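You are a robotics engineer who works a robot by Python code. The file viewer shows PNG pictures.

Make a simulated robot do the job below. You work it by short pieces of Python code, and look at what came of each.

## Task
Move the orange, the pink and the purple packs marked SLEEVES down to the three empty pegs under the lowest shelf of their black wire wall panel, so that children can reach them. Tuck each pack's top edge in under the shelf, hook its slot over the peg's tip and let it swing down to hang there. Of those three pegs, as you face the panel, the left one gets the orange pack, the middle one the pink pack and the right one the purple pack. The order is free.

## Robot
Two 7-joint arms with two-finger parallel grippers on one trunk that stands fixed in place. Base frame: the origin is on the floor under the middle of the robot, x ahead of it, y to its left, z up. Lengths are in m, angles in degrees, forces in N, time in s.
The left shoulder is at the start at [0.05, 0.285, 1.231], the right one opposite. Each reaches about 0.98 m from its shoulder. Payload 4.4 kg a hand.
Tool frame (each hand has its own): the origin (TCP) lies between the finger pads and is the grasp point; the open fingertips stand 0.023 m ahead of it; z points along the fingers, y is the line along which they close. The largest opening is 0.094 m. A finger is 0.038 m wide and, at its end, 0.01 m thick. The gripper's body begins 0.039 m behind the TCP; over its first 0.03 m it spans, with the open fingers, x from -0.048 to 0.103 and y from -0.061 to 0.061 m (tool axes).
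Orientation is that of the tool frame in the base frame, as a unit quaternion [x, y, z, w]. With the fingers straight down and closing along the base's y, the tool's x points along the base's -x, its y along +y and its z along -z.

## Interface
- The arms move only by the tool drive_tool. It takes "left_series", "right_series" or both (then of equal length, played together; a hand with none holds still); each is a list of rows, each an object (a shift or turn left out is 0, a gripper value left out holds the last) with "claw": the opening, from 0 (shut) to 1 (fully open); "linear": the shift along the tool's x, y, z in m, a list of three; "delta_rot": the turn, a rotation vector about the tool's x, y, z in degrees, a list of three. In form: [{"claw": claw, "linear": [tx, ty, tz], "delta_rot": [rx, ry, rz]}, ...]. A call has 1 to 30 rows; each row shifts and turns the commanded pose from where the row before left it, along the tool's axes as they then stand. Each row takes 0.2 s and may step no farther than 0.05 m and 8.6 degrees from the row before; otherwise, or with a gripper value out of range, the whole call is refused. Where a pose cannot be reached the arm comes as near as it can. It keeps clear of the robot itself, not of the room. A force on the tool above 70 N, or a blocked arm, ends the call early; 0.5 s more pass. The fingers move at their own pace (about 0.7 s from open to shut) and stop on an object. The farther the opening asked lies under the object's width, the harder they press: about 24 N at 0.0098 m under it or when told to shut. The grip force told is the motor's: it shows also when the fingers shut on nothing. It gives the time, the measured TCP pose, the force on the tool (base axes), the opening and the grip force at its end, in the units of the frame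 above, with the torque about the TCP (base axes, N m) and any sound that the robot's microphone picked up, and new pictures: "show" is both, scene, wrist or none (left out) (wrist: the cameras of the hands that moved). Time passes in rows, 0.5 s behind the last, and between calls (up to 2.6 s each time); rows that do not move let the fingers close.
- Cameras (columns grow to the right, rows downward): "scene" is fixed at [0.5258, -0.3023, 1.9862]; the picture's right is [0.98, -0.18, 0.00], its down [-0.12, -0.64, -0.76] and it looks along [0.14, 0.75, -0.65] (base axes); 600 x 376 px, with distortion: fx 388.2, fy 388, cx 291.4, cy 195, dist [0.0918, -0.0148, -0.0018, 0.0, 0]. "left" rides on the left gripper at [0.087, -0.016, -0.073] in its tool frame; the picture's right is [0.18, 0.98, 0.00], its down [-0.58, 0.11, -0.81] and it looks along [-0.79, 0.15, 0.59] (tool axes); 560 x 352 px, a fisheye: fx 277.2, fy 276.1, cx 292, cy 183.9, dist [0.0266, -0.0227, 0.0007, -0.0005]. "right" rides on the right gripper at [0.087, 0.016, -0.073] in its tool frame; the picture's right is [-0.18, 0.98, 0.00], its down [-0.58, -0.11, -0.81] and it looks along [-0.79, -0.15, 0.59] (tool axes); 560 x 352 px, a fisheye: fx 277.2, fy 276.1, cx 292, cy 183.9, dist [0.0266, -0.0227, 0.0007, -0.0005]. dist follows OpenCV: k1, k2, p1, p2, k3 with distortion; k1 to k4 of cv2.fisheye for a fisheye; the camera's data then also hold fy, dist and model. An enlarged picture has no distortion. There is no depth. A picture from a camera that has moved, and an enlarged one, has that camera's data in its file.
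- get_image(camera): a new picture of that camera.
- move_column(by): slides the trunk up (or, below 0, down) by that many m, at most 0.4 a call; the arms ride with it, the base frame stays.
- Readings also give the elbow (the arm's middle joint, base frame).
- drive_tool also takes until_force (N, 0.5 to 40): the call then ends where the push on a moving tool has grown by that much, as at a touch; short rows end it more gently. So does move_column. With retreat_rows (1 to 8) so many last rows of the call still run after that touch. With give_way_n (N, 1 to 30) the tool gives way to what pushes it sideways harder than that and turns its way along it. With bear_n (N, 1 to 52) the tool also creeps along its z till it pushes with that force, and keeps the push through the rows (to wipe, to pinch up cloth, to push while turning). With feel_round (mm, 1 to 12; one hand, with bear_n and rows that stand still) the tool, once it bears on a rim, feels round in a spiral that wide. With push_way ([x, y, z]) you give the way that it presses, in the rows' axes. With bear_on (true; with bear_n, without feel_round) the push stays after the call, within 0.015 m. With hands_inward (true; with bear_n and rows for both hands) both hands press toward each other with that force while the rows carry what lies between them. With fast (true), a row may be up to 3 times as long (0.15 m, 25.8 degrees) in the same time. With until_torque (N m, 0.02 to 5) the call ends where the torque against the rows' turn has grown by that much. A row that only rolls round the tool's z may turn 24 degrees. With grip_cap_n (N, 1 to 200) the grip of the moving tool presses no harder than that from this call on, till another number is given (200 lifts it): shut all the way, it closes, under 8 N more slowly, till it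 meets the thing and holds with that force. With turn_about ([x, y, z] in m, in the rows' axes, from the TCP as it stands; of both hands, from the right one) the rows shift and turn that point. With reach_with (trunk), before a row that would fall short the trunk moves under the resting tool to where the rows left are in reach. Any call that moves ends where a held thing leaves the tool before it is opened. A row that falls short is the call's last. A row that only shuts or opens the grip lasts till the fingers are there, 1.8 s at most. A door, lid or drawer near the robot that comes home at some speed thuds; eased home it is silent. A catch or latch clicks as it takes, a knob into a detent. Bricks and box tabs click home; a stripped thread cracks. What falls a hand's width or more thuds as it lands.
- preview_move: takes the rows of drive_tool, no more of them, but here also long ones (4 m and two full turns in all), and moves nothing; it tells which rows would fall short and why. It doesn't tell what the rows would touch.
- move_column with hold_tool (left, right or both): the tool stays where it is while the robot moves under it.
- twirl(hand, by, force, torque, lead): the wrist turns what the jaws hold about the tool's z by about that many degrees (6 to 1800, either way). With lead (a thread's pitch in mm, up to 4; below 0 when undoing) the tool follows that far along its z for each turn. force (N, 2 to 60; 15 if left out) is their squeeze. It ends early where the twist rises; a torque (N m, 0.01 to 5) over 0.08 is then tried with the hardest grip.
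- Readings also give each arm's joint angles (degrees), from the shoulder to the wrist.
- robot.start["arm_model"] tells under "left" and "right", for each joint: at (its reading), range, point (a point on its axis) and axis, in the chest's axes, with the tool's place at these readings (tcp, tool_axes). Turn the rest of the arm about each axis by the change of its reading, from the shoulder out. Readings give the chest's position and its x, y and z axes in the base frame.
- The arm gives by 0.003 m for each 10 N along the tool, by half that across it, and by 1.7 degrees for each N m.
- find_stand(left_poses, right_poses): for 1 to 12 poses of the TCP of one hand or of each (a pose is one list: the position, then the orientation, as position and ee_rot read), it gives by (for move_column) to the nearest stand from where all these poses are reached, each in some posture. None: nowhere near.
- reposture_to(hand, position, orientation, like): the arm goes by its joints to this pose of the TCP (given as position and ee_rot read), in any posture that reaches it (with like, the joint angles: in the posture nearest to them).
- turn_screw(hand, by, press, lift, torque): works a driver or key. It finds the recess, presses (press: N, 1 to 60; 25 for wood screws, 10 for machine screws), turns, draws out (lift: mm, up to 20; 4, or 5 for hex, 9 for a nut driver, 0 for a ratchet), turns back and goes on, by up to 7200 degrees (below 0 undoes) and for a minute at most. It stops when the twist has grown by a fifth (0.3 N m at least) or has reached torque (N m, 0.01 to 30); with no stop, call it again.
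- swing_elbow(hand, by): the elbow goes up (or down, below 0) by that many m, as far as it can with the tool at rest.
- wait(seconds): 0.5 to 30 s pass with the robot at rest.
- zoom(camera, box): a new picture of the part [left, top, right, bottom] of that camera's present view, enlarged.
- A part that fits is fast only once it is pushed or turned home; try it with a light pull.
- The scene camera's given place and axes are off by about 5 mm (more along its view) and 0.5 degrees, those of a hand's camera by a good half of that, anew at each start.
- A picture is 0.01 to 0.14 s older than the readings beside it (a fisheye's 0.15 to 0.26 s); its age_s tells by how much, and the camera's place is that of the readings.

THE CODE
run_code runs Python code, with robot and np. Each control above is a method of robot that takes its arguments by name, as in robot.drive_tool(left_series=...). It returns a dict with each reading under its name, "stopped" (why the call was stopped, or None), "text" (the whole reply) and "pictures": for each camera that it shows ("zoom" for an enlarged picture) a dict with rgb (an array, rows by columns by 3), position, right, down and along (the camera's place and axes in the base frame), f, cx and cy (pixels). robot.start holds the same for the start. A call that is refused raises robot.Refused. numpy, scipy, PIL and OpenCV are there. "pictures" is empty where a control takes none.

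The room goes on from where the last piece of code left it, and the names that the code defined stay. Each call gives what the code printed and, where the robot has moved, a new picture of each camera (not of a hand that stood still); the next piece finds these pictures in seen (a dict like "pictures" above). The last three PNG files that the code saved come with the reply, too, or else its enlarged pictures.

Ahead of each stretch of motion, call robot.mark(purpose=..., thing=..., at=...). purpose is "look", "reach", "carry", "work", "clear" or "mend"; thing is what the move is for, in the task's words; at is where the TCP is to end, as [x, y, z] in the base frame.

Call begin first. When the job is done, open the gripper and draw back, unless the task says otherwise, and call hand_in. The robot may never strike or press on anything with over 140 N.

Request:
begin()

```text
The code runs in /workdir/runs/start0.
t: 0.0
left_position: [0.2573, 0.3475, 1.5764]
left_ee_rot: [0.0, 1.0, 0.0, 0.0]
left_ft_force: [-0.2, 1.2, -0.7]
left_wrist_torque: [-0.02, -0.01, -0.01]
left_width: 0.0939
left_grip_force: 0.0
left_joint angles: [18.7, 141.2, 30.5, 101.1, -22.7, 115.2, -145.9]
left_elbow: [-0.0397, 0.5409, 1.5527]
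right_position: [0.4319, 0.0181, 1.6438]
right_ee_rot: [0.0, 1.0, 0.001, 0.0]
right_ft_force: [-0.7, -0.3, 0.6]
right_wrist_torque: [0.04, 0.01, -0.02]
right_width: 0.0938
right_grip_force: 0.0
right_joint angles: [158.4, -0.9, -116.2, 52.5, 159.1, -115.2, 52.9]
right_elbow: [0.2148, -0.2601, 1.6189]
trunk travel left (down, up): [-0.31, 0.253]
chest position: [0.0005, -0.0003, 1.2307]
chest axes: [[1.0, 0.0, 0.0], [0.0, 1.0, 0.0], [0.0, 0.0, 1.0]]
at 0 s; pictures: scene, right, left
```

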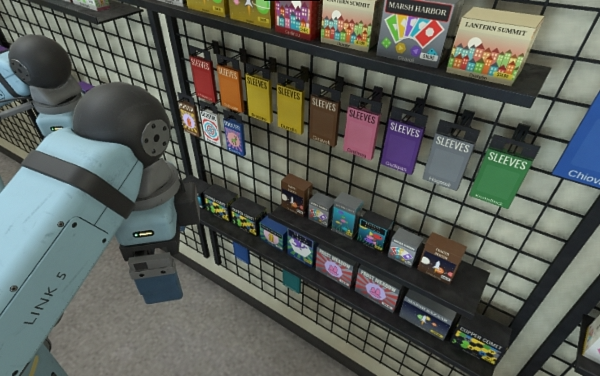

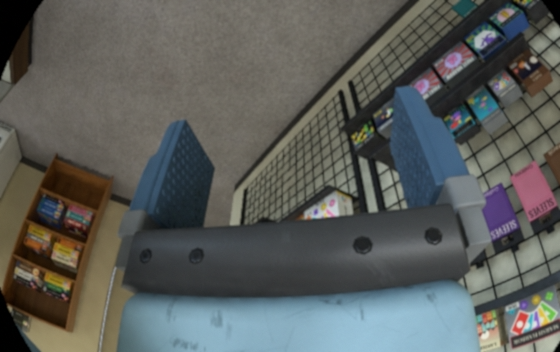

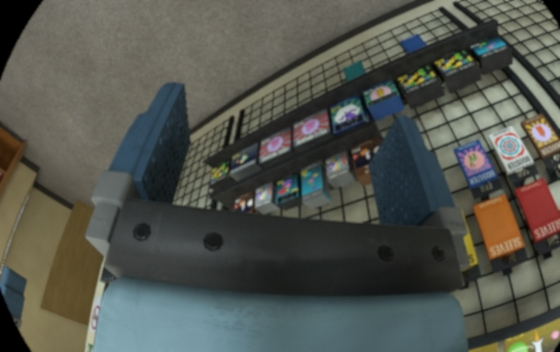

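```python
import pprint
s=robot.start
for k,v in s.items():
    if k!='pictures': pprint.pprint((k,v))
for k,v in s['pictures'].items():
    print(k,{a:(b if a!='rgb' else b.shape) for a,b in v.items()})
from PIL import Image
def save(p,n): Image.fromarray(np.asarray(p['rgb']).astype(np.uint8)).save(n)
z1=robot.zoom(camera='scene',box=[160,30,360,170])['pictures']['zoom'];save(z1,'z1.png')
z2=robot.zoom(camera='scene',box=[320,60,560,220])['pictures']['zoom'];save(z2,'z2.png')
z3=robot.zoom(camera='scene',box=[180,170,520,376])['pictures']['zoom'];save(z3,'z3.png')
print({a:(b if a!='rgb' else b.shape) for a,b in z1.items()})
```

```text
('stopped', None)
('text',
 't: 0.0\n'
 'left_position: [0.2573, 0.3475, 1.5764]\n'
 'left_ee_rot: [0.0, 1.0, 0.0, 0.0]\n'
 'left_ft_force: [-0.2, 1.2, -0.7]\n'
 'left_wrist_torque: [-0.02, -0.01, -0.01]\n'
 'left_width: 0.0939\n'
 'left_grip_force: 0.0\n'
 'left_joint angles: [18.7, 141.2, 30.5, 101.1, -22.7, 115.2, -145.9]\n'
 'left_elbow: [-0.0397, 0.5409, 1.5527]\n'
 'right_position: [0.4319, 0.0181, 1.6438]\n'
 'right_ee_rot: [0.0, 1.0, 0.001, 0.0]\n'
 'right_ft_force: [-0.7, -0.3, 0.6]\n'
 'right_wrist_torque: [0.04, 0.01, -0.02]\n'
 'right_width: 0.0938\n'
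 'right_grip_force: 0.0\n'
 'right_joint angles: [158.4, -0.9, -116.2, 52.5, 159.1, -115.2, 52.9]\n'
 'right_elbow: [0.2148, -0.2601, 1.6189]\n'
 'trunk travel left (down, up): [-0.31, 0.253]\n'
 'chest position: [0.0005, -0.0003, 1.2307]\n'
 'chest axes: [[1.0, 0.0, 0.0], [0.0, 1.0, 0.0], [0.0, 0.0, 1.0]]')
('t', 0.0)
('left_position', [0.2573, 0.3475, 1.5764])
('left_ee_rot', [0.0, 1.0, 0.0, 0.0])
('left_ft_force', [-0.2, 1.2, -0.7])
('left_wrist_torque', [-0.02, -0.01, -0.01])
('left_width', 0.0939)
('left_grip_force', 0.0)
('left_joint angles', [18.7, 141.2, 30.5, 101.1, -22.7, 115.2, -145.9])
('left_elbow', [-0.0397, 0.5409, 1.5527])
('right_position', [0.4319, 0.0181, 1.6438])
('right_ee_rot', [0.0, 1.0, 0.001, 0.0])
('right_ft_force', [-0.7, -0.3, 0.6])
('right_wrist_torque', [0.04, 0.01, -0.02])
('right_width', 0.0938)
('right_grip_force', 0.0)
('right_joint angles', [158.4, -0.9, -116.2, 52.5, 159.1, -115.2, 52.9])
('right_elbow', [0.2148, -0.2601, 1.6189])
('trunk travel left (down, up)', [-0.31, 0.253])
('chest position', [0.0005, -0.0003, 1.2307])
('chest axes', [[1.0, 0.0, 0.0], [0.0, 1.0, 0.0], [0.0, 0.0, 1.0]])
('arm_model',
 {'left': {'at': [18.67, 141.17, 30.5, 101.08, -22.67, 115.16, -145.88],
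           'axis': [[0.0, -1.0, 0.0],
                    [0.9474, 0.0, 0.3201],
                    [0.2493, -0.6271, -0.738],
                    [0.6537, 0.6712, -0.3495],
                    [-0.749, 0.5084, -0.4248],
                    [0.5618, 0.8272, -0.0006],
                    [0.0007, 0.0002, 1.0]],
           'point': [[0.05, 0.2094, 0.0],
                     [0.05, 0.285, 0.0],
                     [0.0186, 0.364, 0.093],
                     [-0.0404, 0.5405, 0.3215],
                     [0.0533, 0.4862, 0.3926],
                     [0.257, 0.3479, 0.5081],
                     [0.257, 0.3479, 0.4531]],
           'range': [[-66.0, 170.0],
                     [-23.0, 147.0],
                     [-147.0, 147.0],
                     [2.0, 144.0],
                     [-164.0, 164.0],
                     [-115.0, 115.0],
                     [-172.0, 172.0]],
           'slides': [False, False, False, False, False, False, False],
           'tcp': [0.2569, 0.3478, 0.3461],
           'tool_axes': [[-1.0, 0.0011, 0.0007],
                         [0.0011, 1.0, -0.0002],
                         [-0.0007, -0.0002, -1.0]]},
  'right': {'at': [158.43, -0.95, -116.23, 52.49, 159.1, -115.16, 52.91],
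            'axis': [[0.0, -1.0, 0.0],
                     [0.93, 0.0, -0.3677],
                     [0.3676, 0.0165, 0.9298],
                     [-0.8369, 0.4419, 0.323],
                     [0.5455, 0.7215, 0.4264],
                     [0.7978, -0.603, -0.0004],
                     [0.0005, 0.0012, -1.0]],
            'point': [[0.05, -0.2094, 0.0],
                      [0.05, -0.285, 0.0],
                      [0.0963, -0.2829, 0.1172],
                      [0.2125, -0.2601, 0.387],
                      [0.2832, -0.1784, 0.4585],
                      [0.4316, 0.0178, 0.5744],
                      [0.4316, 0.0179, 0.5194]],
            'range': [[-66.0, 170.0],
                      [-23.0, 147.0],
                      [-147.0, 147.0],
                      [2.0, 144.0],
                      [-164.0, 164.0],
                      [-115.0, 115.0],
                      [-172.0, 172.0]],
            'slides': [False, False, False, False, False, False, False],
            'tcp': [0.4317, 0.018, 0.4124],
            'tool_axes': [[-1.0, -0.0002, -0.0005],
                          [-0.0002, 1.0, 0.0012],
                          [0.0005, 0.0012, -1.0]]}})
scene {'position': array([ 0.5258, -0.3023,  1.9862]), 'right': array([ 0.9836, -0.1803,  0.    ]), 'down': array([-0.1172, -0.6393, -0.76  ]), 'along': array([ 0.137 ,  0.7475, -0.65  ]), 'f': 388.2, 'cx': 291.4, 'cy': 195.0, 'fy': 388.0, 'dist': array([ 0.0918, -0.0148, -0.0018,  0.    ,  0.    ]), 'model': 'radial', 'age_s': 0.015, 'rgb': (376, 600, 3)}
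right {'position': array([0.3456, 0.0349, 1.7173]), 'right': array([0.1833, 0.983 , 0.0012]), 'down': array([ 0.5819, -0.1095,  0.8058]), 'along': array([ 0.7923, -0.147 , -0.5922]), 'f': 277.2, 'cx': 292.0, 'cy': 183.9, 'fy': 276.1, 'dist': array([ 0.0266, -0.0227,  0.0007, -0.0005]), 'model': 'fisheye', 'age_s': 0.208, 'rgb': (352, 560, 3)}
left {'position': array([0.1708, 0.3306, 1.6507]), 'right': array([-1.845e-01,  9.828e-01,  5.000e-04]), 'down': array([0.5819, 0.1087, 0.806 ]), 'along': array([ 0.7921,  0.149 , -0.5919]), 'f': 277.2, 'cx': 292.0, 'cy': 183.9, 'fy': 276.1, 'dist': array([ 0.0266, -0.0227,  0.0007, -0.0005]), 'model': 'fisheye', 'age_s': 0.198, 'rgb': (352, 560, 3)}
{'position': array([ 0.5258, -0.3023,  1.9862]), 'right': array([ 0.9836, -0.1803,  0.    ]), 'down': array([-0.1172, -0.6393, -0.76  ]), 'along': array([ 0.137 ,  0.7475, -0.65  ]), 'f': 1063.6, 'cx': 384.4, 'cy': 444.2, 'age_s': 0.015, 'rgb': (377, 600, 3)}
at 0 s; pictures: z1.png, z2.png, z3.png
```

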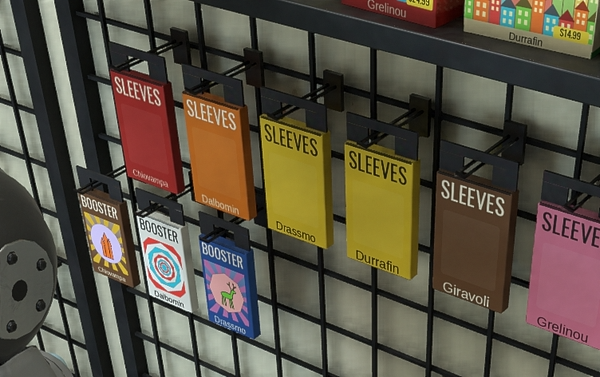

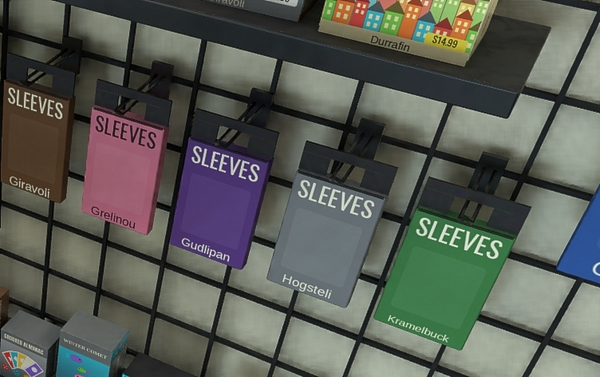

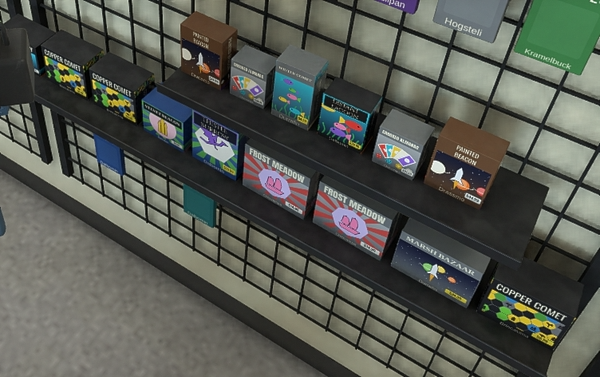

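```python
import cv2
from scipy.spatial.transform import Rotation as Rot
np.set_printoptions(precision=4,suppress=True,linewidth=160)
def Kmat(p): return np.array([[p['f'],0,p['cx']],[0,p.get('fy',p['f']),p['cy']],[0,0,1.]])
def Rc(p): return np.array([p['right'],p['down'],p['along']]).T
def ray(p,uv):
    uv=np.array(uv,float).reshape(-1,1,2);K=Kmat(p)
    m=p.get('model')
    if m=='fisheye': n=cv2.fisheye.undistortPoints(uv,K,np.array(p['dist'],float))
    elif m=='radial': n=cv2.undistortPoints(uv,K,np.array(p['dist'],float))
    else: n=cv2.undistortPoints(uv,K,None)
    n=n.reshape(-1,2);d=np.c_[n,np.ones(len(n))]@Rc(p).T
    d/=np.linalg.norm(d,axis=1,keepdims=True)
    return d[0] if len(d)==1 else d
def proj(p,X):
    X=np.array(X,float).reshape(-1,3);c=(X-p['position'])@Rc(p);K=Kmat(p);m=p.get('model')
    if m=='fisheye':
        r=np.hypot(c[:,0],c[:,1]);th=np.arctan2(r,c[:,2]);k=p['dist']
        td=th*(1+k[0]*th**2+k[1]*th**4+k[2]*th**6+k[3]*th**8)
        uv=np.c_[K[0,0]*td*c[:,0]/r+K[0,2],K[1,1]*td*c[:,1]/r+K[1,2]]
    else:
        uv=cv2.projectPoints(c.reshape(-1,1,3),np.zeros(3),np.zeros(3),K,np.array(p['dist'],float) if m=='radial' else None)[0].reshape(-1,2)
    return uv[0] if len(uv)==1 else uv
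def tri(obs):
    A=np.zeros((3,3));b=np.zeros(3)
    for p,uv in obs:
        d=ray(p,uv);M=np.eye(3)-np.outer(d,d);A+=M;b+=M@p['position']
    X=np.linalg.solve(A,b)
    return X,[round(float(np.linalg.norm(np.cross(X-p['position'],ray(p,uv)))),4) for p,uv in obs]
def zoom(cam,box,n=None):
    z=robot.zoom(camera=cam,box=[int(b) for b in box])['pictures']['zoom']
    if n: save(z,n)
    return z
S0=s['pictures']
zl1=zoom('left',[430,100,560,280],'a.png')
zl2=zoom('left',[290,10,490,140],'b.png')
zr1=zoom('right',[450,130,560,270],'c.png')
for z in (zl1,zl2,zr1): print({a:(b if a!='rgb' else b.shape) for a,b in z.items()})
```

```text
{'position': array([0.1708, 0.3306, 1.6507]), 'right': array([-0.1845,  0.9828,  0.0005]), 'down': array([0.5819, 0.1087, 0.806 ]), 'along': array([ 0.7921,  0.149 , -0.5919]), 'f': 541.6, 'cx': -285.4, 'cy': 258.1, 'age_s': 0.198, 'rgb': (560, 560, 3)}
{'position': array([0.1708, 0.3306, 1.6507]), 'right': array([-0.1845,  0.9828,  0.0005]), 'down': array([0.5819, 0.1087, 0.806 ]), 'along': array([ 0.7921,  0.149 , -0.5919]), 'f': 533.2, 'cx': 4.3, 'cy': 567.5, 'age_s': 0.198, 'rgb': (560, 560, 3)}
{'position': array([0.3456, 0.0349, 1.7173]), 'right': array([0.1833, 0.983 , 0.0012]), 'down': array([ 0.5819, -0.1095,  0.8058]), 'along': array([ 0.7923, -0.147 , -0.5922]), 'f': 632.2, 'cx': -402.8, 'cy': 218.1, 'age_s': 0.208, 'rgb': (560, 560, 3)}
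at 0 s; pictures: a.png, b.png, c.png
```

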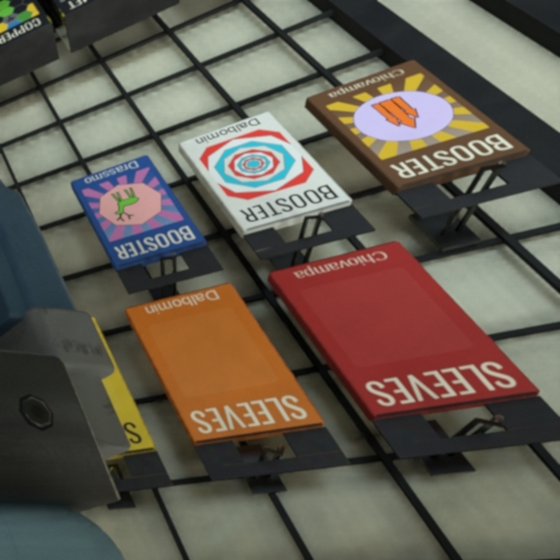

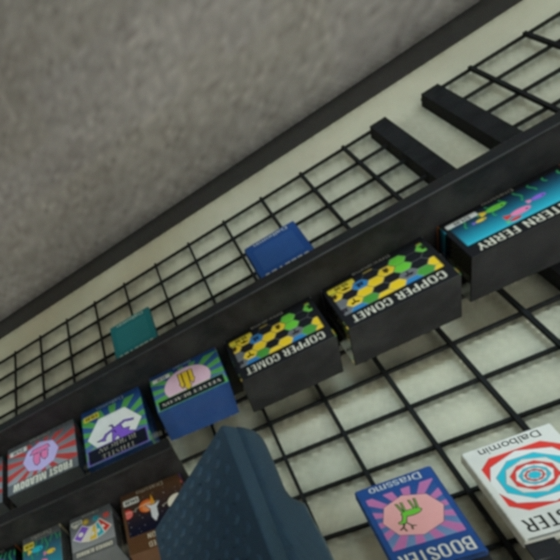

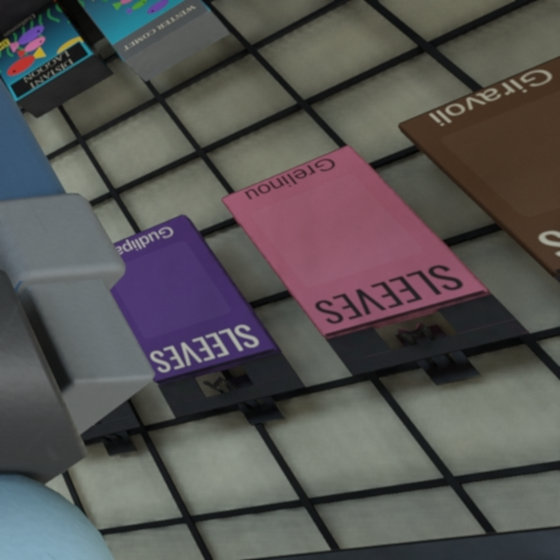

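```python
zo=zoom('scene',[180,52,280,115],'a.png')
zp=zoom('scene',[320,88,440,178],'b.png')
zb=zoom('scene',[205,215,335,300],'c.png')
for z in (zo,zp,zb): print({a:(b if a!='rgb' else b.shape) for a,b in z.items() if a in('f','cx','cy','rgb')})
```

```text
{'f': 2355.5, 'cx': 668.0, 'cy': 855.9, 'rgb': (377, 600, 3)}
{'f': 1634.8, 'cx': -68.6, 'cy': 446.9, 'rgb': (377, 600, 3)}
{'f': 1728.4, 'cx': 394.4, 'cy': -88.8, 'rgb': (377, 600, 3)}
at 0 s; pictures: a.png, b.png, c.png
```

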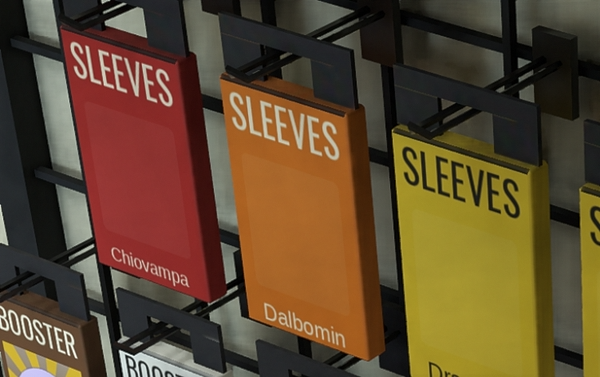

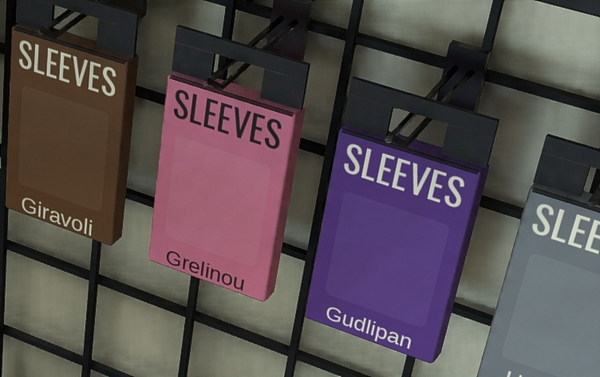

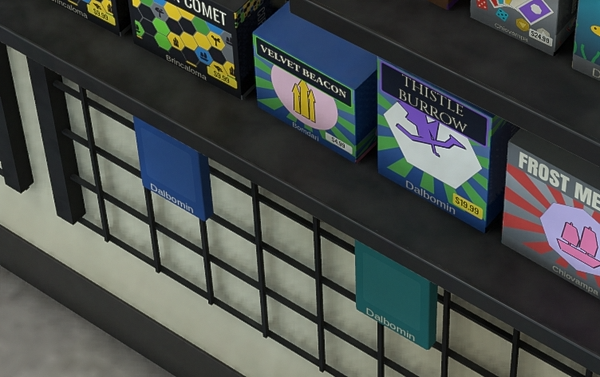

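```python
pts={
'oTL':[(zo,(220,77)),(zl1,(324,424))],'oTR':[(zo,(346,115)),(zl1,(193,442))],'oBR':[(zo,(368,360)),(zl1,(127,307))],'oBL':[(zo,(249,318)),(zl1,(232,283))],
'pTL':[(zp,(168,77)),(zr1,(487,291))],'pTR':[(zp,(294,112)),(zr1,(325,335))],'pBR':[(zp,(265,301)),(zr1,(222,198))],'pBL':[(zp,(149,260)),(zr1,(347,146))],
'uTL':[(zp,(341,130)),(zr1,(276,348))],'uTR':[(zp,(478,171)),(zr1,(157,378))],'uBL':[(zp,(306,317)),(zr1,(184,215))],
'bBL':[(zb,(143,189)),(zl2,(295,222))],'bBR':[(zb,(203,221)),(zl2,(246,251))],'tBL':[(zb,(357,309)),(zl2,(149,307))],'tBR':[(zb,(428,349)),(zl2,(110,329))]}
P0={}
for k,o in pts.items():
    X,e=tri(o);P0[k]=X;print(k,X,e)
for a,b in [('oTL','oTR'),('oBL','oBR'),('oTL','oBL'),('pTL','pTR'),('pBL','pBR'),('pTL','pBL'),('oTL','pTL'),('pTL','uTL'),('bBL','bBR'),('tBL','tBR'),('bBL','tBL')]:
    d=P0[b]-P0[a];print(a,b,d,np.linalg.norm(d),np.degrees(np.arctan2(d[1],d[0])))
```

```text
oTL [0.5124 0.9088 1.498 ] [0.0019, 0.0019]
oTR [0.5727 0.8447 1.4987] [0.0029, 0.0029]
oBR [0.572  0.8491 1.3585] [0.0038, 0.0038]
oBL [0.5111 0.9106 1.3592] [0.0024, 0.0024]
pTL [0.836  0.5736 1.5004] [0.0021, 0.0021]
pTR [0.897  0.5157 1.5004] [0.0031, 0.0031]
pBR [0.8971 0.5147 1.3633] [0.0027, 0.0027]
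pBL [0.8353 0.572  1.3649] [0.0026, 0.0026]
uTL [0.918  0.4938 1.4993] [0.0022, 0.0022]
uTR [0.9786 0.4367 1.4973] [0.0033, 0.0033]
uBL [0.9163 0.4918 1.365 ] [0.0021, 0.0021]
bBL [0.4789 0.9314 0.5642] [0.0018, 0.0018]
bBR [0.5368 0.8641 0.5783] [0.0027, 0.0027]
tBL [0.6756 0.7309 0.5708] [0.0037, 0.0037]
tBR [0.7341 0.6675 0.5758] [0.0049, 0.0049]
oTL oTR [ 0.0603 -0.0641  0.0007] 0.08801754217819927 -46.715195651189234
oBL oBR [ 0.0609 -0.0614 -0.0007] 0.08649794921222635 -45.23541388249725
oTL oBL [-0.0012  0.0018 -0.1388] 0.13884532786000336 125.29262867470888
pTL pTR [ 0.061  -0.0579 -0.    ] 0.08410424581304402 -43.5073592743285
pBL pBR [ 0.0618 -0.0573 -0.0016] 0.08428806323259005 -42.82101800188096
pTL pBL [-0.0007 -0.0016 -0.1355] 0.13552583642303134 -113.38345813668775
oTL pTL [ 0.3236 -0.3352  0.0024] 0.46592106775546577 -46.00902826894757
pTL uTL [ 0.0821 -0.0798 -0.0011] 0.11446686480586554 -44.189742985443445
bBL bBR [ 0.0579 -0.0674  0.014 ] 0.08995352606023928 -49.32090931084855
tBL tBR [ 0.0585 -0.0634  0.005 ] 0.0864231096991424 -47.28879149427784
bBL tBL [ 0.1967 -0.2006  0.0065] 0.28099061054307845 -45.55680338164853
at 0 s; pictures: none, as the robot has not moved
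```

```python
def up(z,n,k=2,g=0.6):
    a=np.asarray(z['rgb']).astype(np.float32)/255
    a=(a**g*255).astype(np.uint8)
    Image.fromarray(a).resize((a.shape[1]*k,a.shape[0]*k),Image.BICUBIC).save(n)
zo2=zoom('scene',[205,45,265,83]);up(zo2,'a.png')
zp2=zoom('scene',[338,83,398,121]);up(zp2,'b.png')
zg2=zoom('scene',[480,120,550,164]);up(zg2,'c.png')
for z in (zo2,zp2,zg2): print({a:(b if a!='rgb' else b.shape) for a,b in z.items() if a in('f','cx','cy','rgb')})
```

```text
{'f': 3926.4, 'cx': 862.7, 'cy': 1494.7, 'rgb': (377, 600, 3)}
{'f': 3878.8, 'cx': -457.8, 'cy': 1107.9, 'rgb': (377, 600, 3)}
{'f': 3360.6, 'cx': -1577.8, 'cy': 632.9, 'rgb': (377, 600, 3)}
at 0 s; pictures: a.png, b.png, c.png
```

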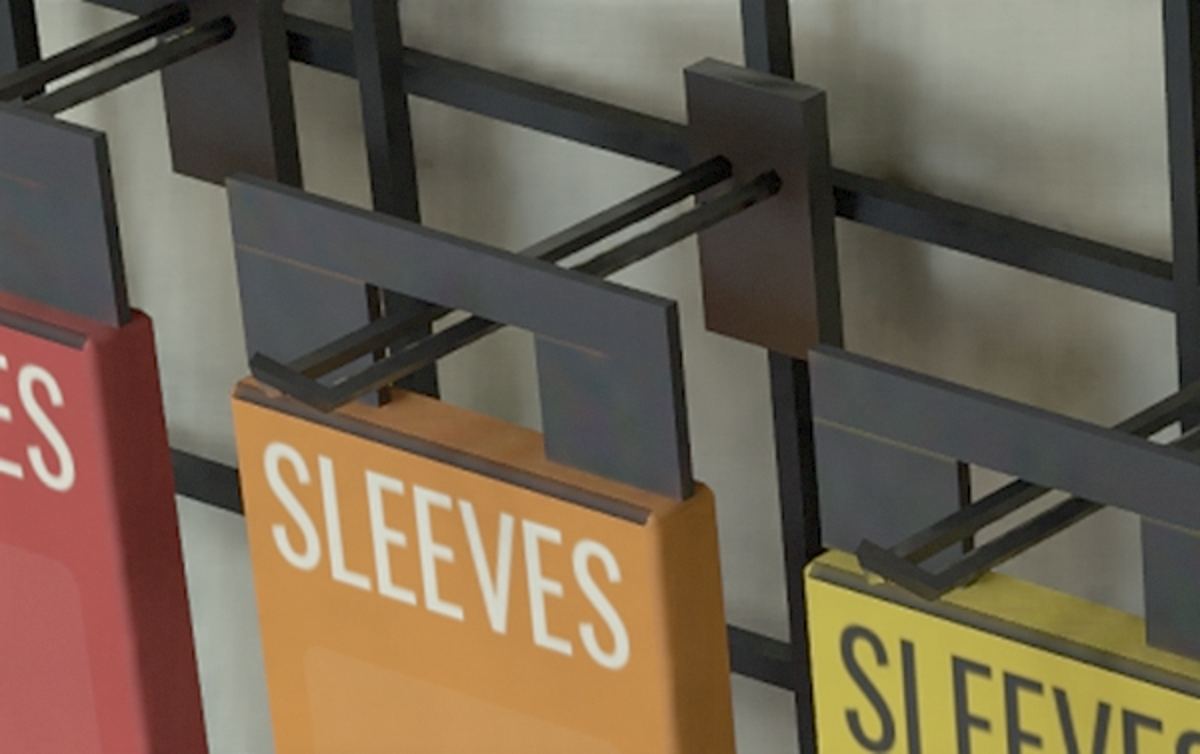

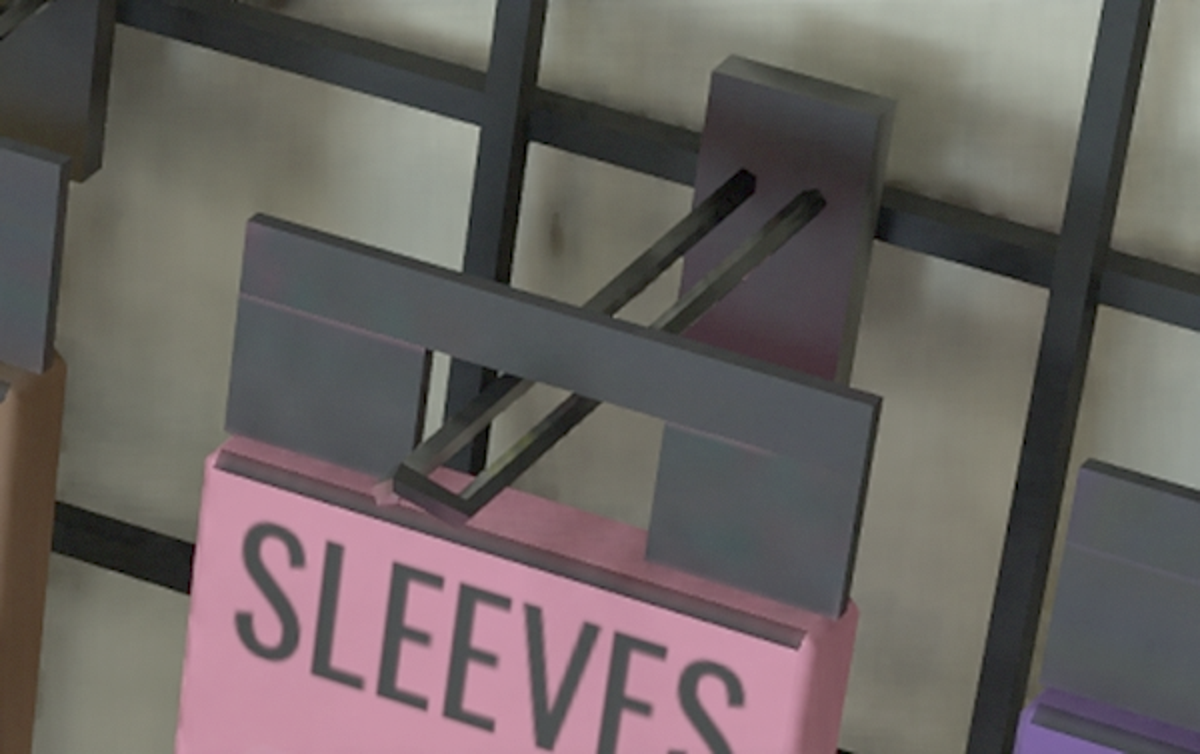

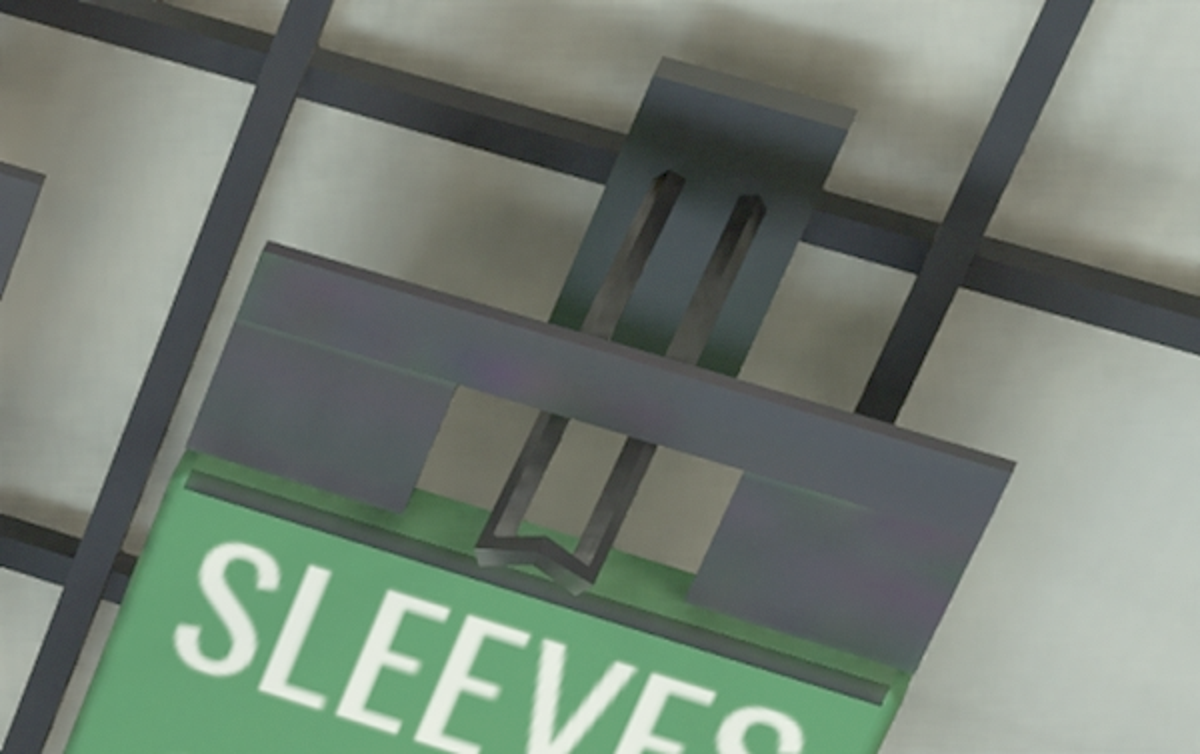

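```python
def setframe(deg):
    global RP,U,N
    a=np.radians(deg);U=np.array([np.cos(a),np.sin(a),0]);N=np.array([-np.sin(a),np.cos(a),0]);RP=np.array([U,N,[0,0,1]]).T
setframe(-45)
toP=lambda X:np.asarray(X,float)@RP
toB=lambda Q:np.asarray(Q,float)@RP.T
def hit(p,uv,ax,val):
    o=toP(p['position']);d=toP(ray(p,uv));t=(val-o[ax])/d[ax];return o+t*d
for k,X in P0.items(): print(k,toP(X))
h=lambda x,y:((x+.5)/2-.5,(y+.5)/2-.5)
print('body top front corners at z=1.5')
for nm,z,L in [('o',zo2,[(233,394),(660,527)]),('p',zp2,[(206,463),(812,653)]),('g',zg2,[(172,480),(893,712)])]:
    print(nm,[hit(z,h(*q),2,1.5) for q in L])
print('header bottom corners, slot corners at z=1.5')
for nm,z,L in [('o',zo2,[(381,406),(546,459),(682,500)]),('p',zp2,[(226,430),(646,556),(839,617)]),('g',zg2,[(188,449),(403,513),(688,602),(913,674)])]:
    print(nm,[hit(z,h(*q),2,1.501) for q in L])
print('header top corners z=1.53')
for nm,z,L in [('o',zo2,[(226,179),(668,303)]),('p',zp2,[(248,219),(874,402)]),('g',zg2,[(267,250),(1012,472)])]:
    print(nm,[hit(z,h(*q),2,1.53) for q in L])
```

```text
oTL [-0.2803  1.0049  1.498 ]
oTR [-0.1923  1.0023  1.4987]
oBR [-0.1959  1.0049  1.3585]
oBL [-0.2824  1.0053  1.3592]
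pTL [0.1855 0.9967 1.5004]
pTR [0.2696 0.9989 1.5004]
pBR [0.2704 0.9983 1.3633]
pBL [0.1862 0.9951 1.3649]
uTL [0.3    0.9983 1.4993]
uTR [0.3832 1.0008 1.4973]
uBL [0.3002 0.9957 1.365 ]
bBL [-0.32    0.9972  0.5642]
bBR [-0.2314  0.9905  0.5783]
tBL [-0.0391  0.9945  0.5708]
tBR [0.0471 0.9911 0.5758]
body top front corners at z=1.5
o [array([-0.2804,  1.0045,  1.5   ]), array([-0.193 ,  1.0039,  1.5   ])]
p [array([0.1828, 1.0003, 1.5   ]), array([0.2696, 0.9993, 1.5   ])]
g [array([0.5271, 0.9979, 1.5   ]), array([0.6133, 0.9955, 1.5   ])]
header bottom corners, slot corners at z=1.5
o [array([-0.2566,  1.0123,  1.501 ]), array([-0.2222,  1.0115,  1.501 ]), array([-0.1952,  1.0116,  1.501 ])]
p [array([0.1814, 1.0081, 1.501 ]), array([0.242 , 1.0085, 1.501 ]), array([0.2691, 1.008 , 1.501 ])]
g [array([0.5271, 1.0047, 1.501 ]), array([0.5534, 1.0051, 1.501 ]), array([0.5876, 1.0046, 1.501 ]), array([0.6138, 1.0039, 1.501 ])]
header top corners z=1.53
o [array([-0.2847,  1.0131,  1.53  ]), array([-0.1969,  1.0143,  1.53  ])]
p [array([0.1805, 1.0099, 1.53  ]), array([0.2685, 1.0096, 1.53  ])]
g [array([0.5272, 1.0068, 1.53  ]), array([0.614 , 1.0057, 1.53  ])]
at 0 s; pictures: none, as the robot has not moved
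```

```python
zs1=zoom('scene',[440,310,545,376]);up(zs1,'a.png',g=0.5)
zl3=zoom('left',[190,130,260,200]);up(zl3,'b.png',g=0.5)
zr3=zoom('right',[325,90,395,160]);up(zr3,'c.png',g=0.5)
print(hit(zp2,h(248,219),1,1.008),hit(zp2,h(874,402),1,1.008),hit(zp2,h(426,349),1,1.008),hit(zp2,h(665,420),1,1.008))
print('peg pink',hit(zp2,h(745,180),0,0.2254-.005),hit(zp2,h(814,200),0,0.2254+.005),hit(zp2,h(462,512),0,0.2254+.005),hit(zp2,h(403,472),0,0.2254))
print('peg or',hit(zo2,h(721,166),0,-.2394-.005),hit(zo2,h(770,182),0,-.2394+.005),hit(zo2,h(327,402),0,-.2394+.005),hit(zo2,h(257,362),0,-.2394))
```

```text
[0.1814 1.008  1.531 ] [0.2691 1.008  1.5309] [0.2084 1.008  1.5205] [0.2421 1.008  1.5204]
peg pink [0.2204 1.0774 1.5195] [0.2304 1.0775 1.5193] [0.2304 0.9753 1.5184] [0.2254 0.9672 1.5259]
peg or [-0.2444  1.0814  1.5194] [-0.2344  1.0814  1.519 ] [-0.2344  0.9787  1.5182] [-0.2394  0.9702  1.5259]
at 0 s; pictures: a.png, b.png, c.png
```

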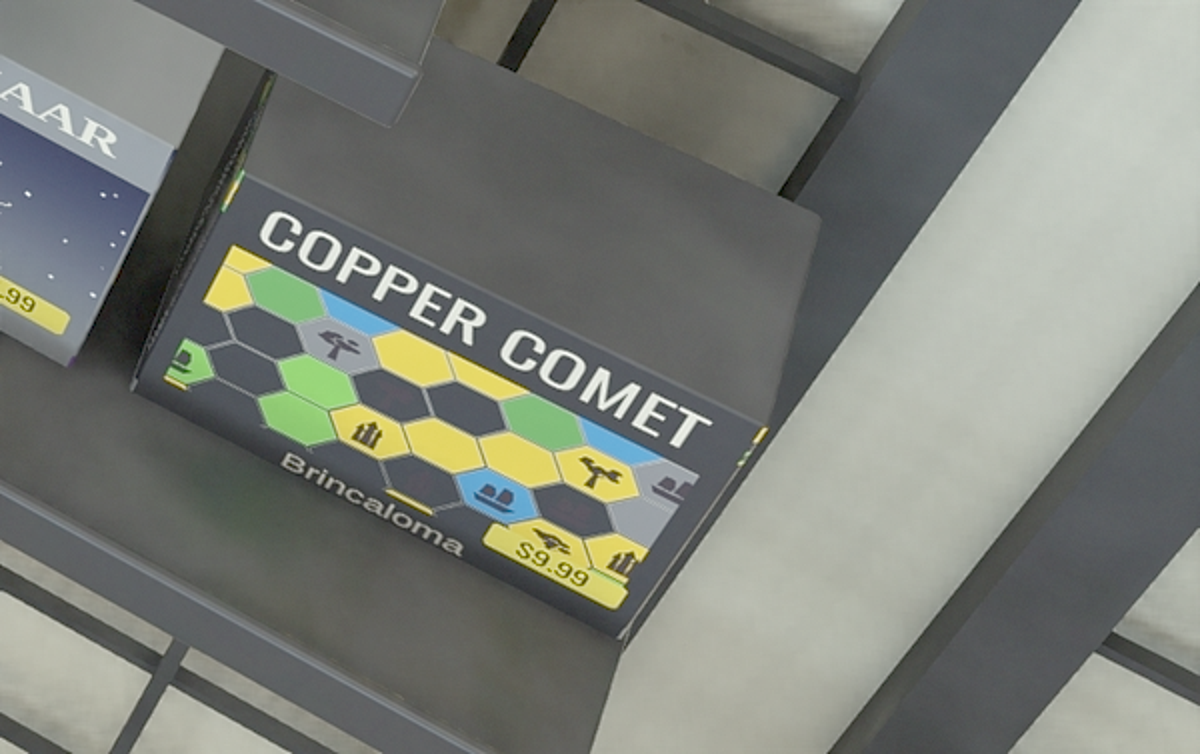

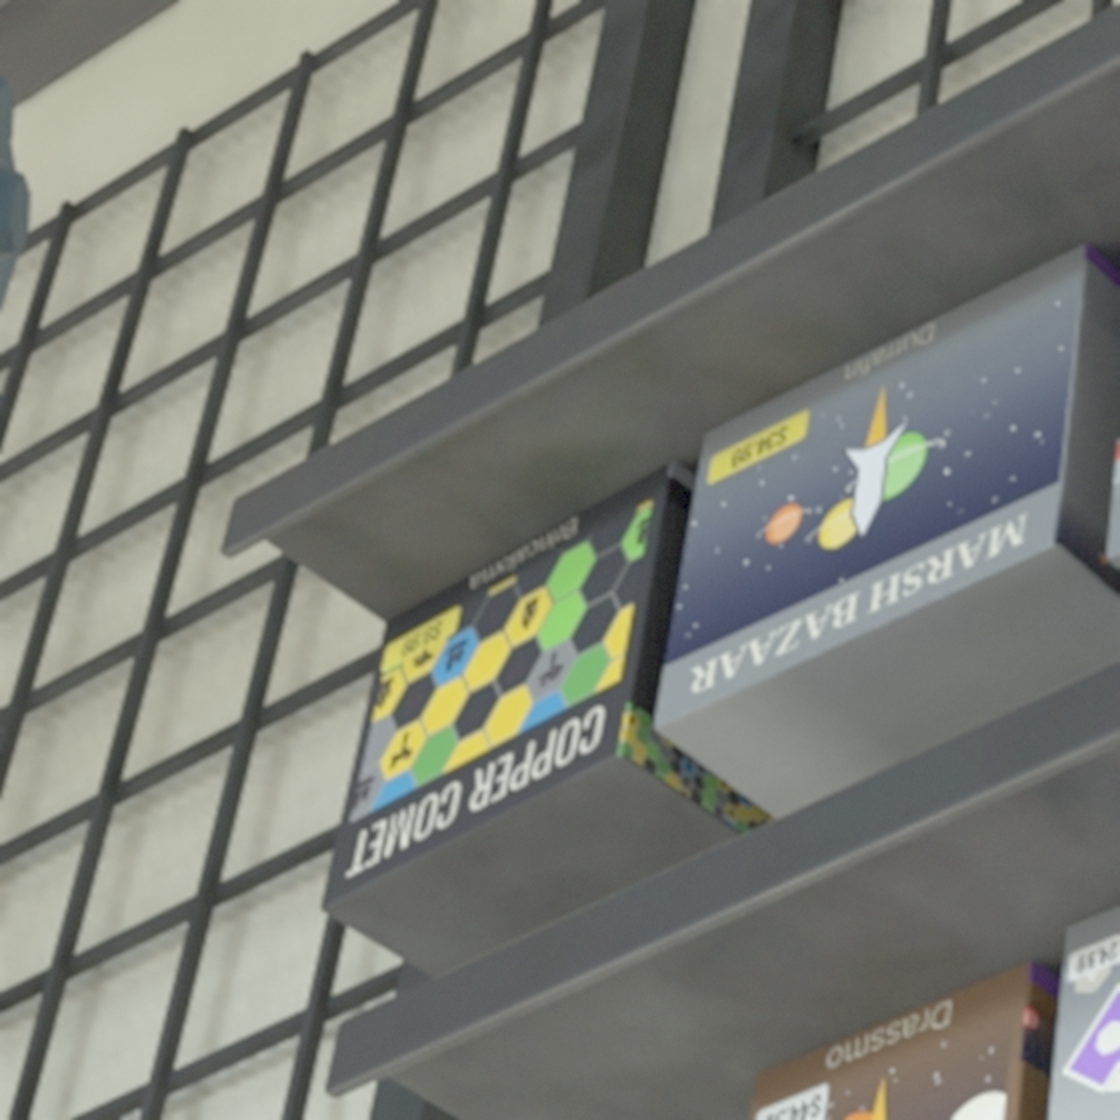

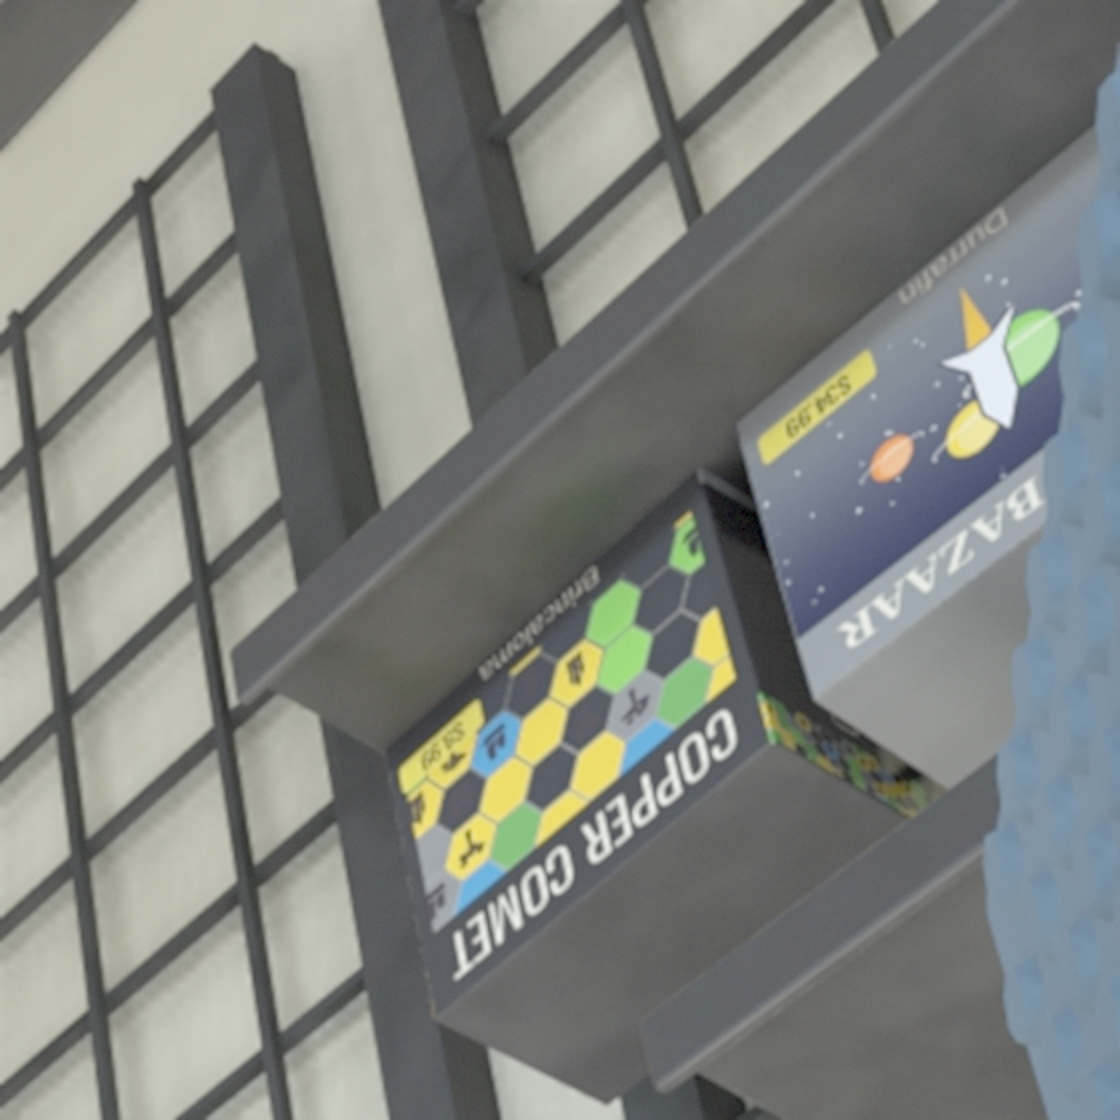

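```python
def triline(obs):
    A=[];b=[]
    for p,uv in obs:
        o=toP(p['position'])[1:];d=toP(ray(p,uv))[1:];d/=np.linalg.norm(d);m=np.array([-d[1],d[0]]);A.append(m);b.append(m@o)
    return np.linalg.lstsq(np.array(A),np.array(b),rcond=None)[0]
print('lip bottom',triline([(zs1,h(0,541)),(zl3,h(235,500))]),'lip top',triline([(zs1,h(0,492)),(zl3,h(224,548))]))
for nm,o in {'lipB':[(zl3,h(235,500)),(zr3,h(231,652))],'lipT':[(zl3,h(224,548)),(zr3,h(240,698))],
 'boxBL':[(zs1,h(134,390)),(zl3,h(672,463)),(zr3,h(699,471))],'boxBR':[(zs1,h(619,638)),(zl3,h(386,619)),(zr3,h(386,751))],'boxTR':[(zs1,h(764,424)),(zl3,h(327,906)),(zr3,h(436,1014))],
 's2lipB':[(zs1,h(391,127)),(zl3,h(341,1026)),(zr3,h(642,1019))],'s2lipT':[(zs1,h(418,77)),(zl3,h(328,1089)),(zr3,h(655,1085))]}.items():
    X,e=tri(o);print(nm,toP(X),e)
print(hit(zs1,h(0,541),1,0.92),hit(zs1,h(0,492),1,0.92))
zb2=zoom('scene',[260,250,460,376]);up(zb2,'a.png',g=0.6)
zr4=zoom('right',[360,0,520,130]);up(zr4,'b.png',g=0.6)
zt=zoom('scene',[0,0,220,140]);up(zt,'c.png',g=0.6)
```

```text
lip bottom [1.1824 0.3911] lip top [1.1572 0.4582]
lipB [0.7718 0.9061 0.8135] [0.0012, 0.0012]
lipT [0.772  0.9069 0.8326] [0.0015, 0.0015]
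boxBL [0.6273 0.9521 0.8407] [0.0045, 0.0037, 0.0046]
boxBR [0.7543 0.9558 0.8394] [0.0047, 0.0043, 0.0049]
boxTR [0.7544 0.957  0.9472] [0.0046, 0.0034, 0.005]
s2lipB [0.6471 0.8951 1.0644] [0.0039, 0.0026, 0.0034]
s2lipT [0.6476 0.8956 1.0841] [0.0042, 0.0034, 0.0039]
[0.6103 0.92   0.7996] [0.6052 0.92   0.821 ]
at 0 s; pictures: a.png, b.png, c.png
```

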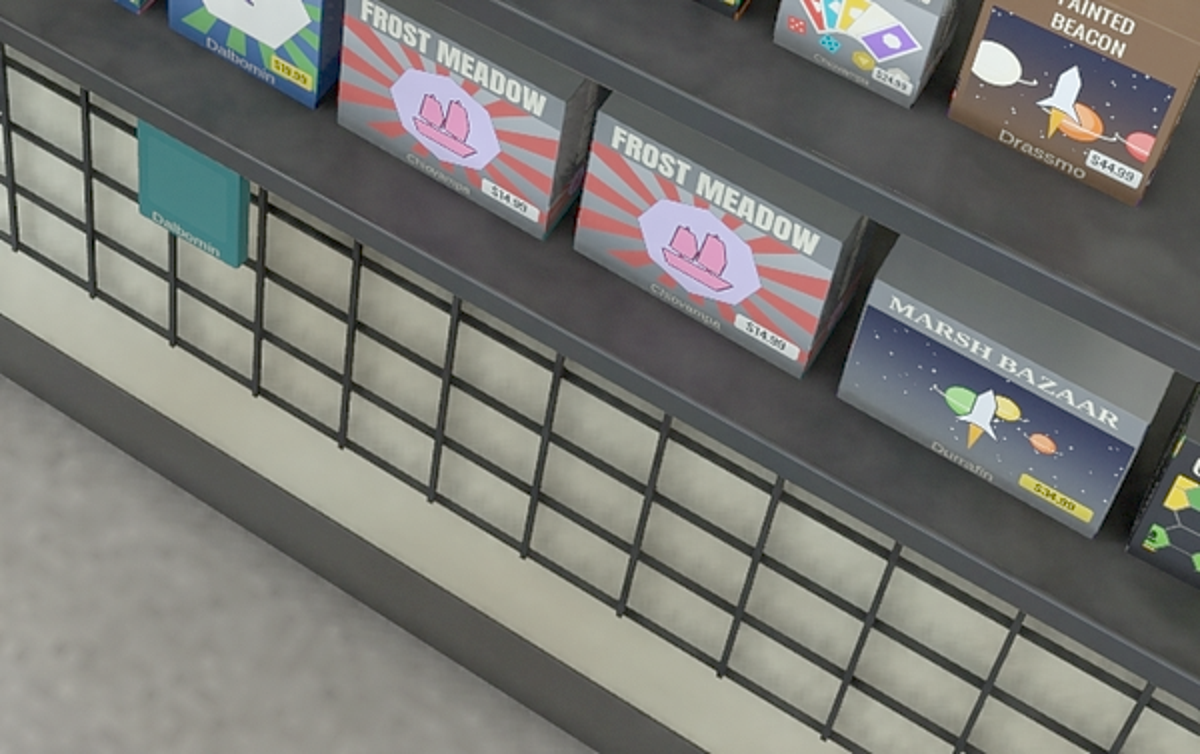

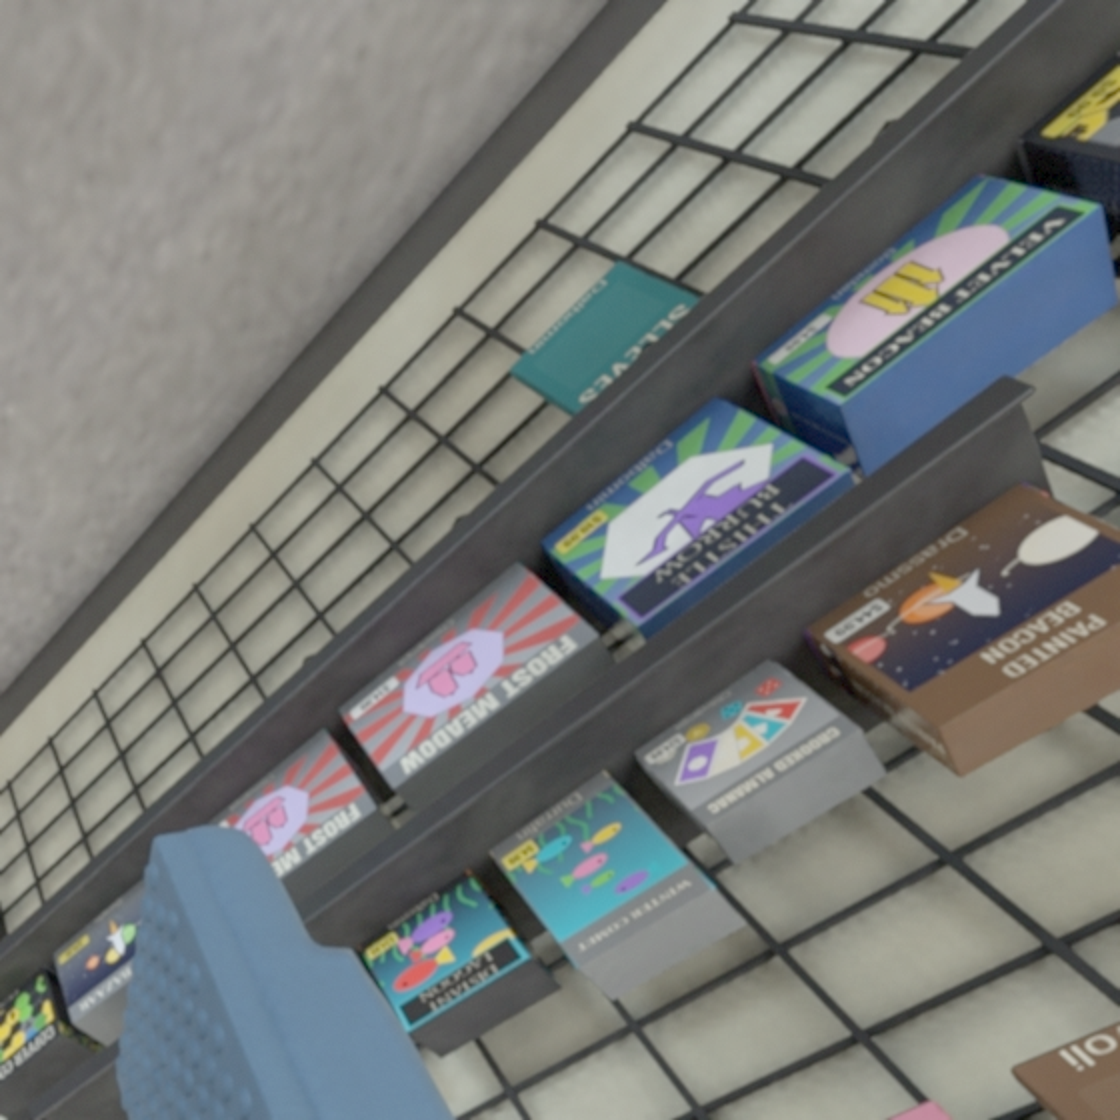

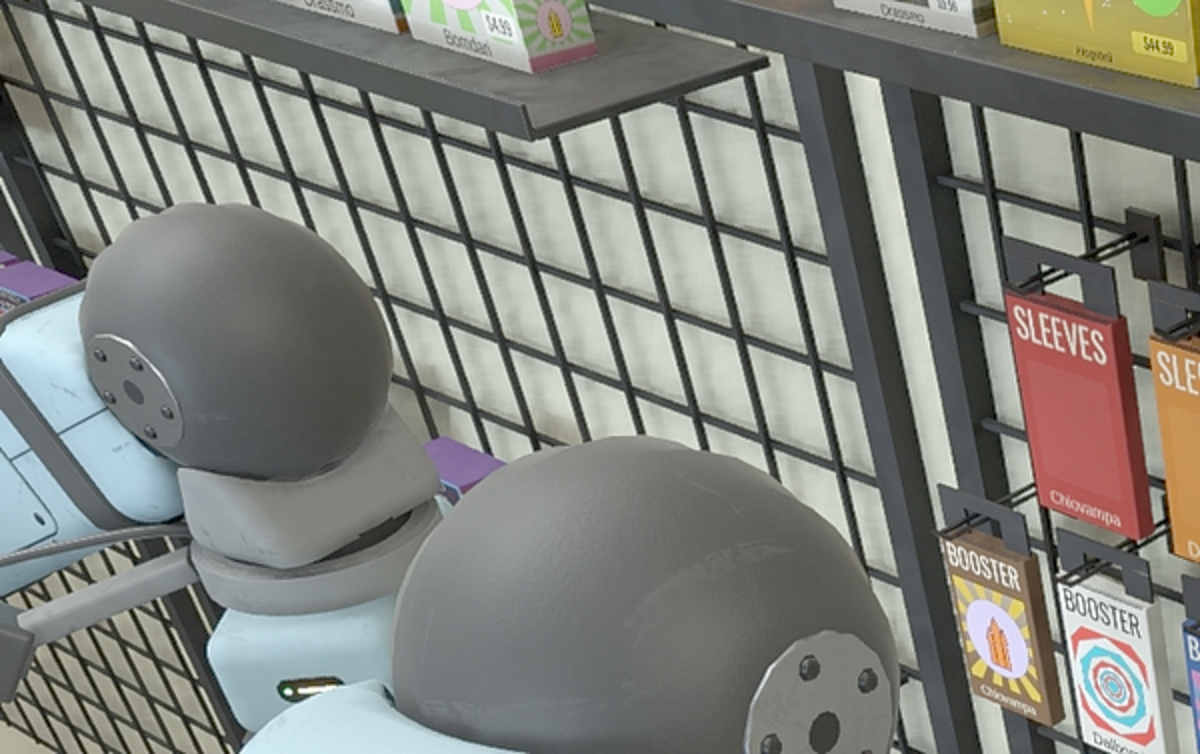

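```python
pr=S0['right']
for q in [(888,128),(460,518),(308,660)]:
    d=ray(zr4,h(*q));print(proj(pr,pr['position']+d),hit(zr4,h(*q),1,0.965))
X,e=tri([(zb,(357,309)),(zl2,(149,307)),(zr4,h(619,262))]);print(toP(X),e)
X,e=tri([(zb,(428,349)),(zl2,(110,329)),(zr4,h(509,371))]);print(toP(X),e)
c=proj(pr,pr['position']+ray(zr4,h(888,128)));zr5=zoom('right',[c[0]-25,0,c[0]+25,50]);up(zr5,'a.png',g=0.5)
c=proj(pr,pr['position']+ray(zr4,h(385,590)));zr6=zoom('right',[c[0]-25,max(0,c[1]-25),c[0]+25,c[1]+25]);up(zr6,'b.png',g=0.5)
zs2=zoom('scene',[170,170,260,270]);up(zs2,'c.png',g=0.5)
```

```text
[494.6422  -8.7104] [-0.1272  0.965   0.7287]
[448.7056  30.9152] [0.1494 0.965  0.7264]
[424.7033  52.7013] [0.2898 0.965  0.7296]
[-0.0369  0.995   0.5678] [0.0057, 0.0034, 0.0055]
[0.0501 0.9916 0.5734] [0.0066, 0.005, 0.0064]
at 0 s; pictures: a.png, b.png, c.png
```

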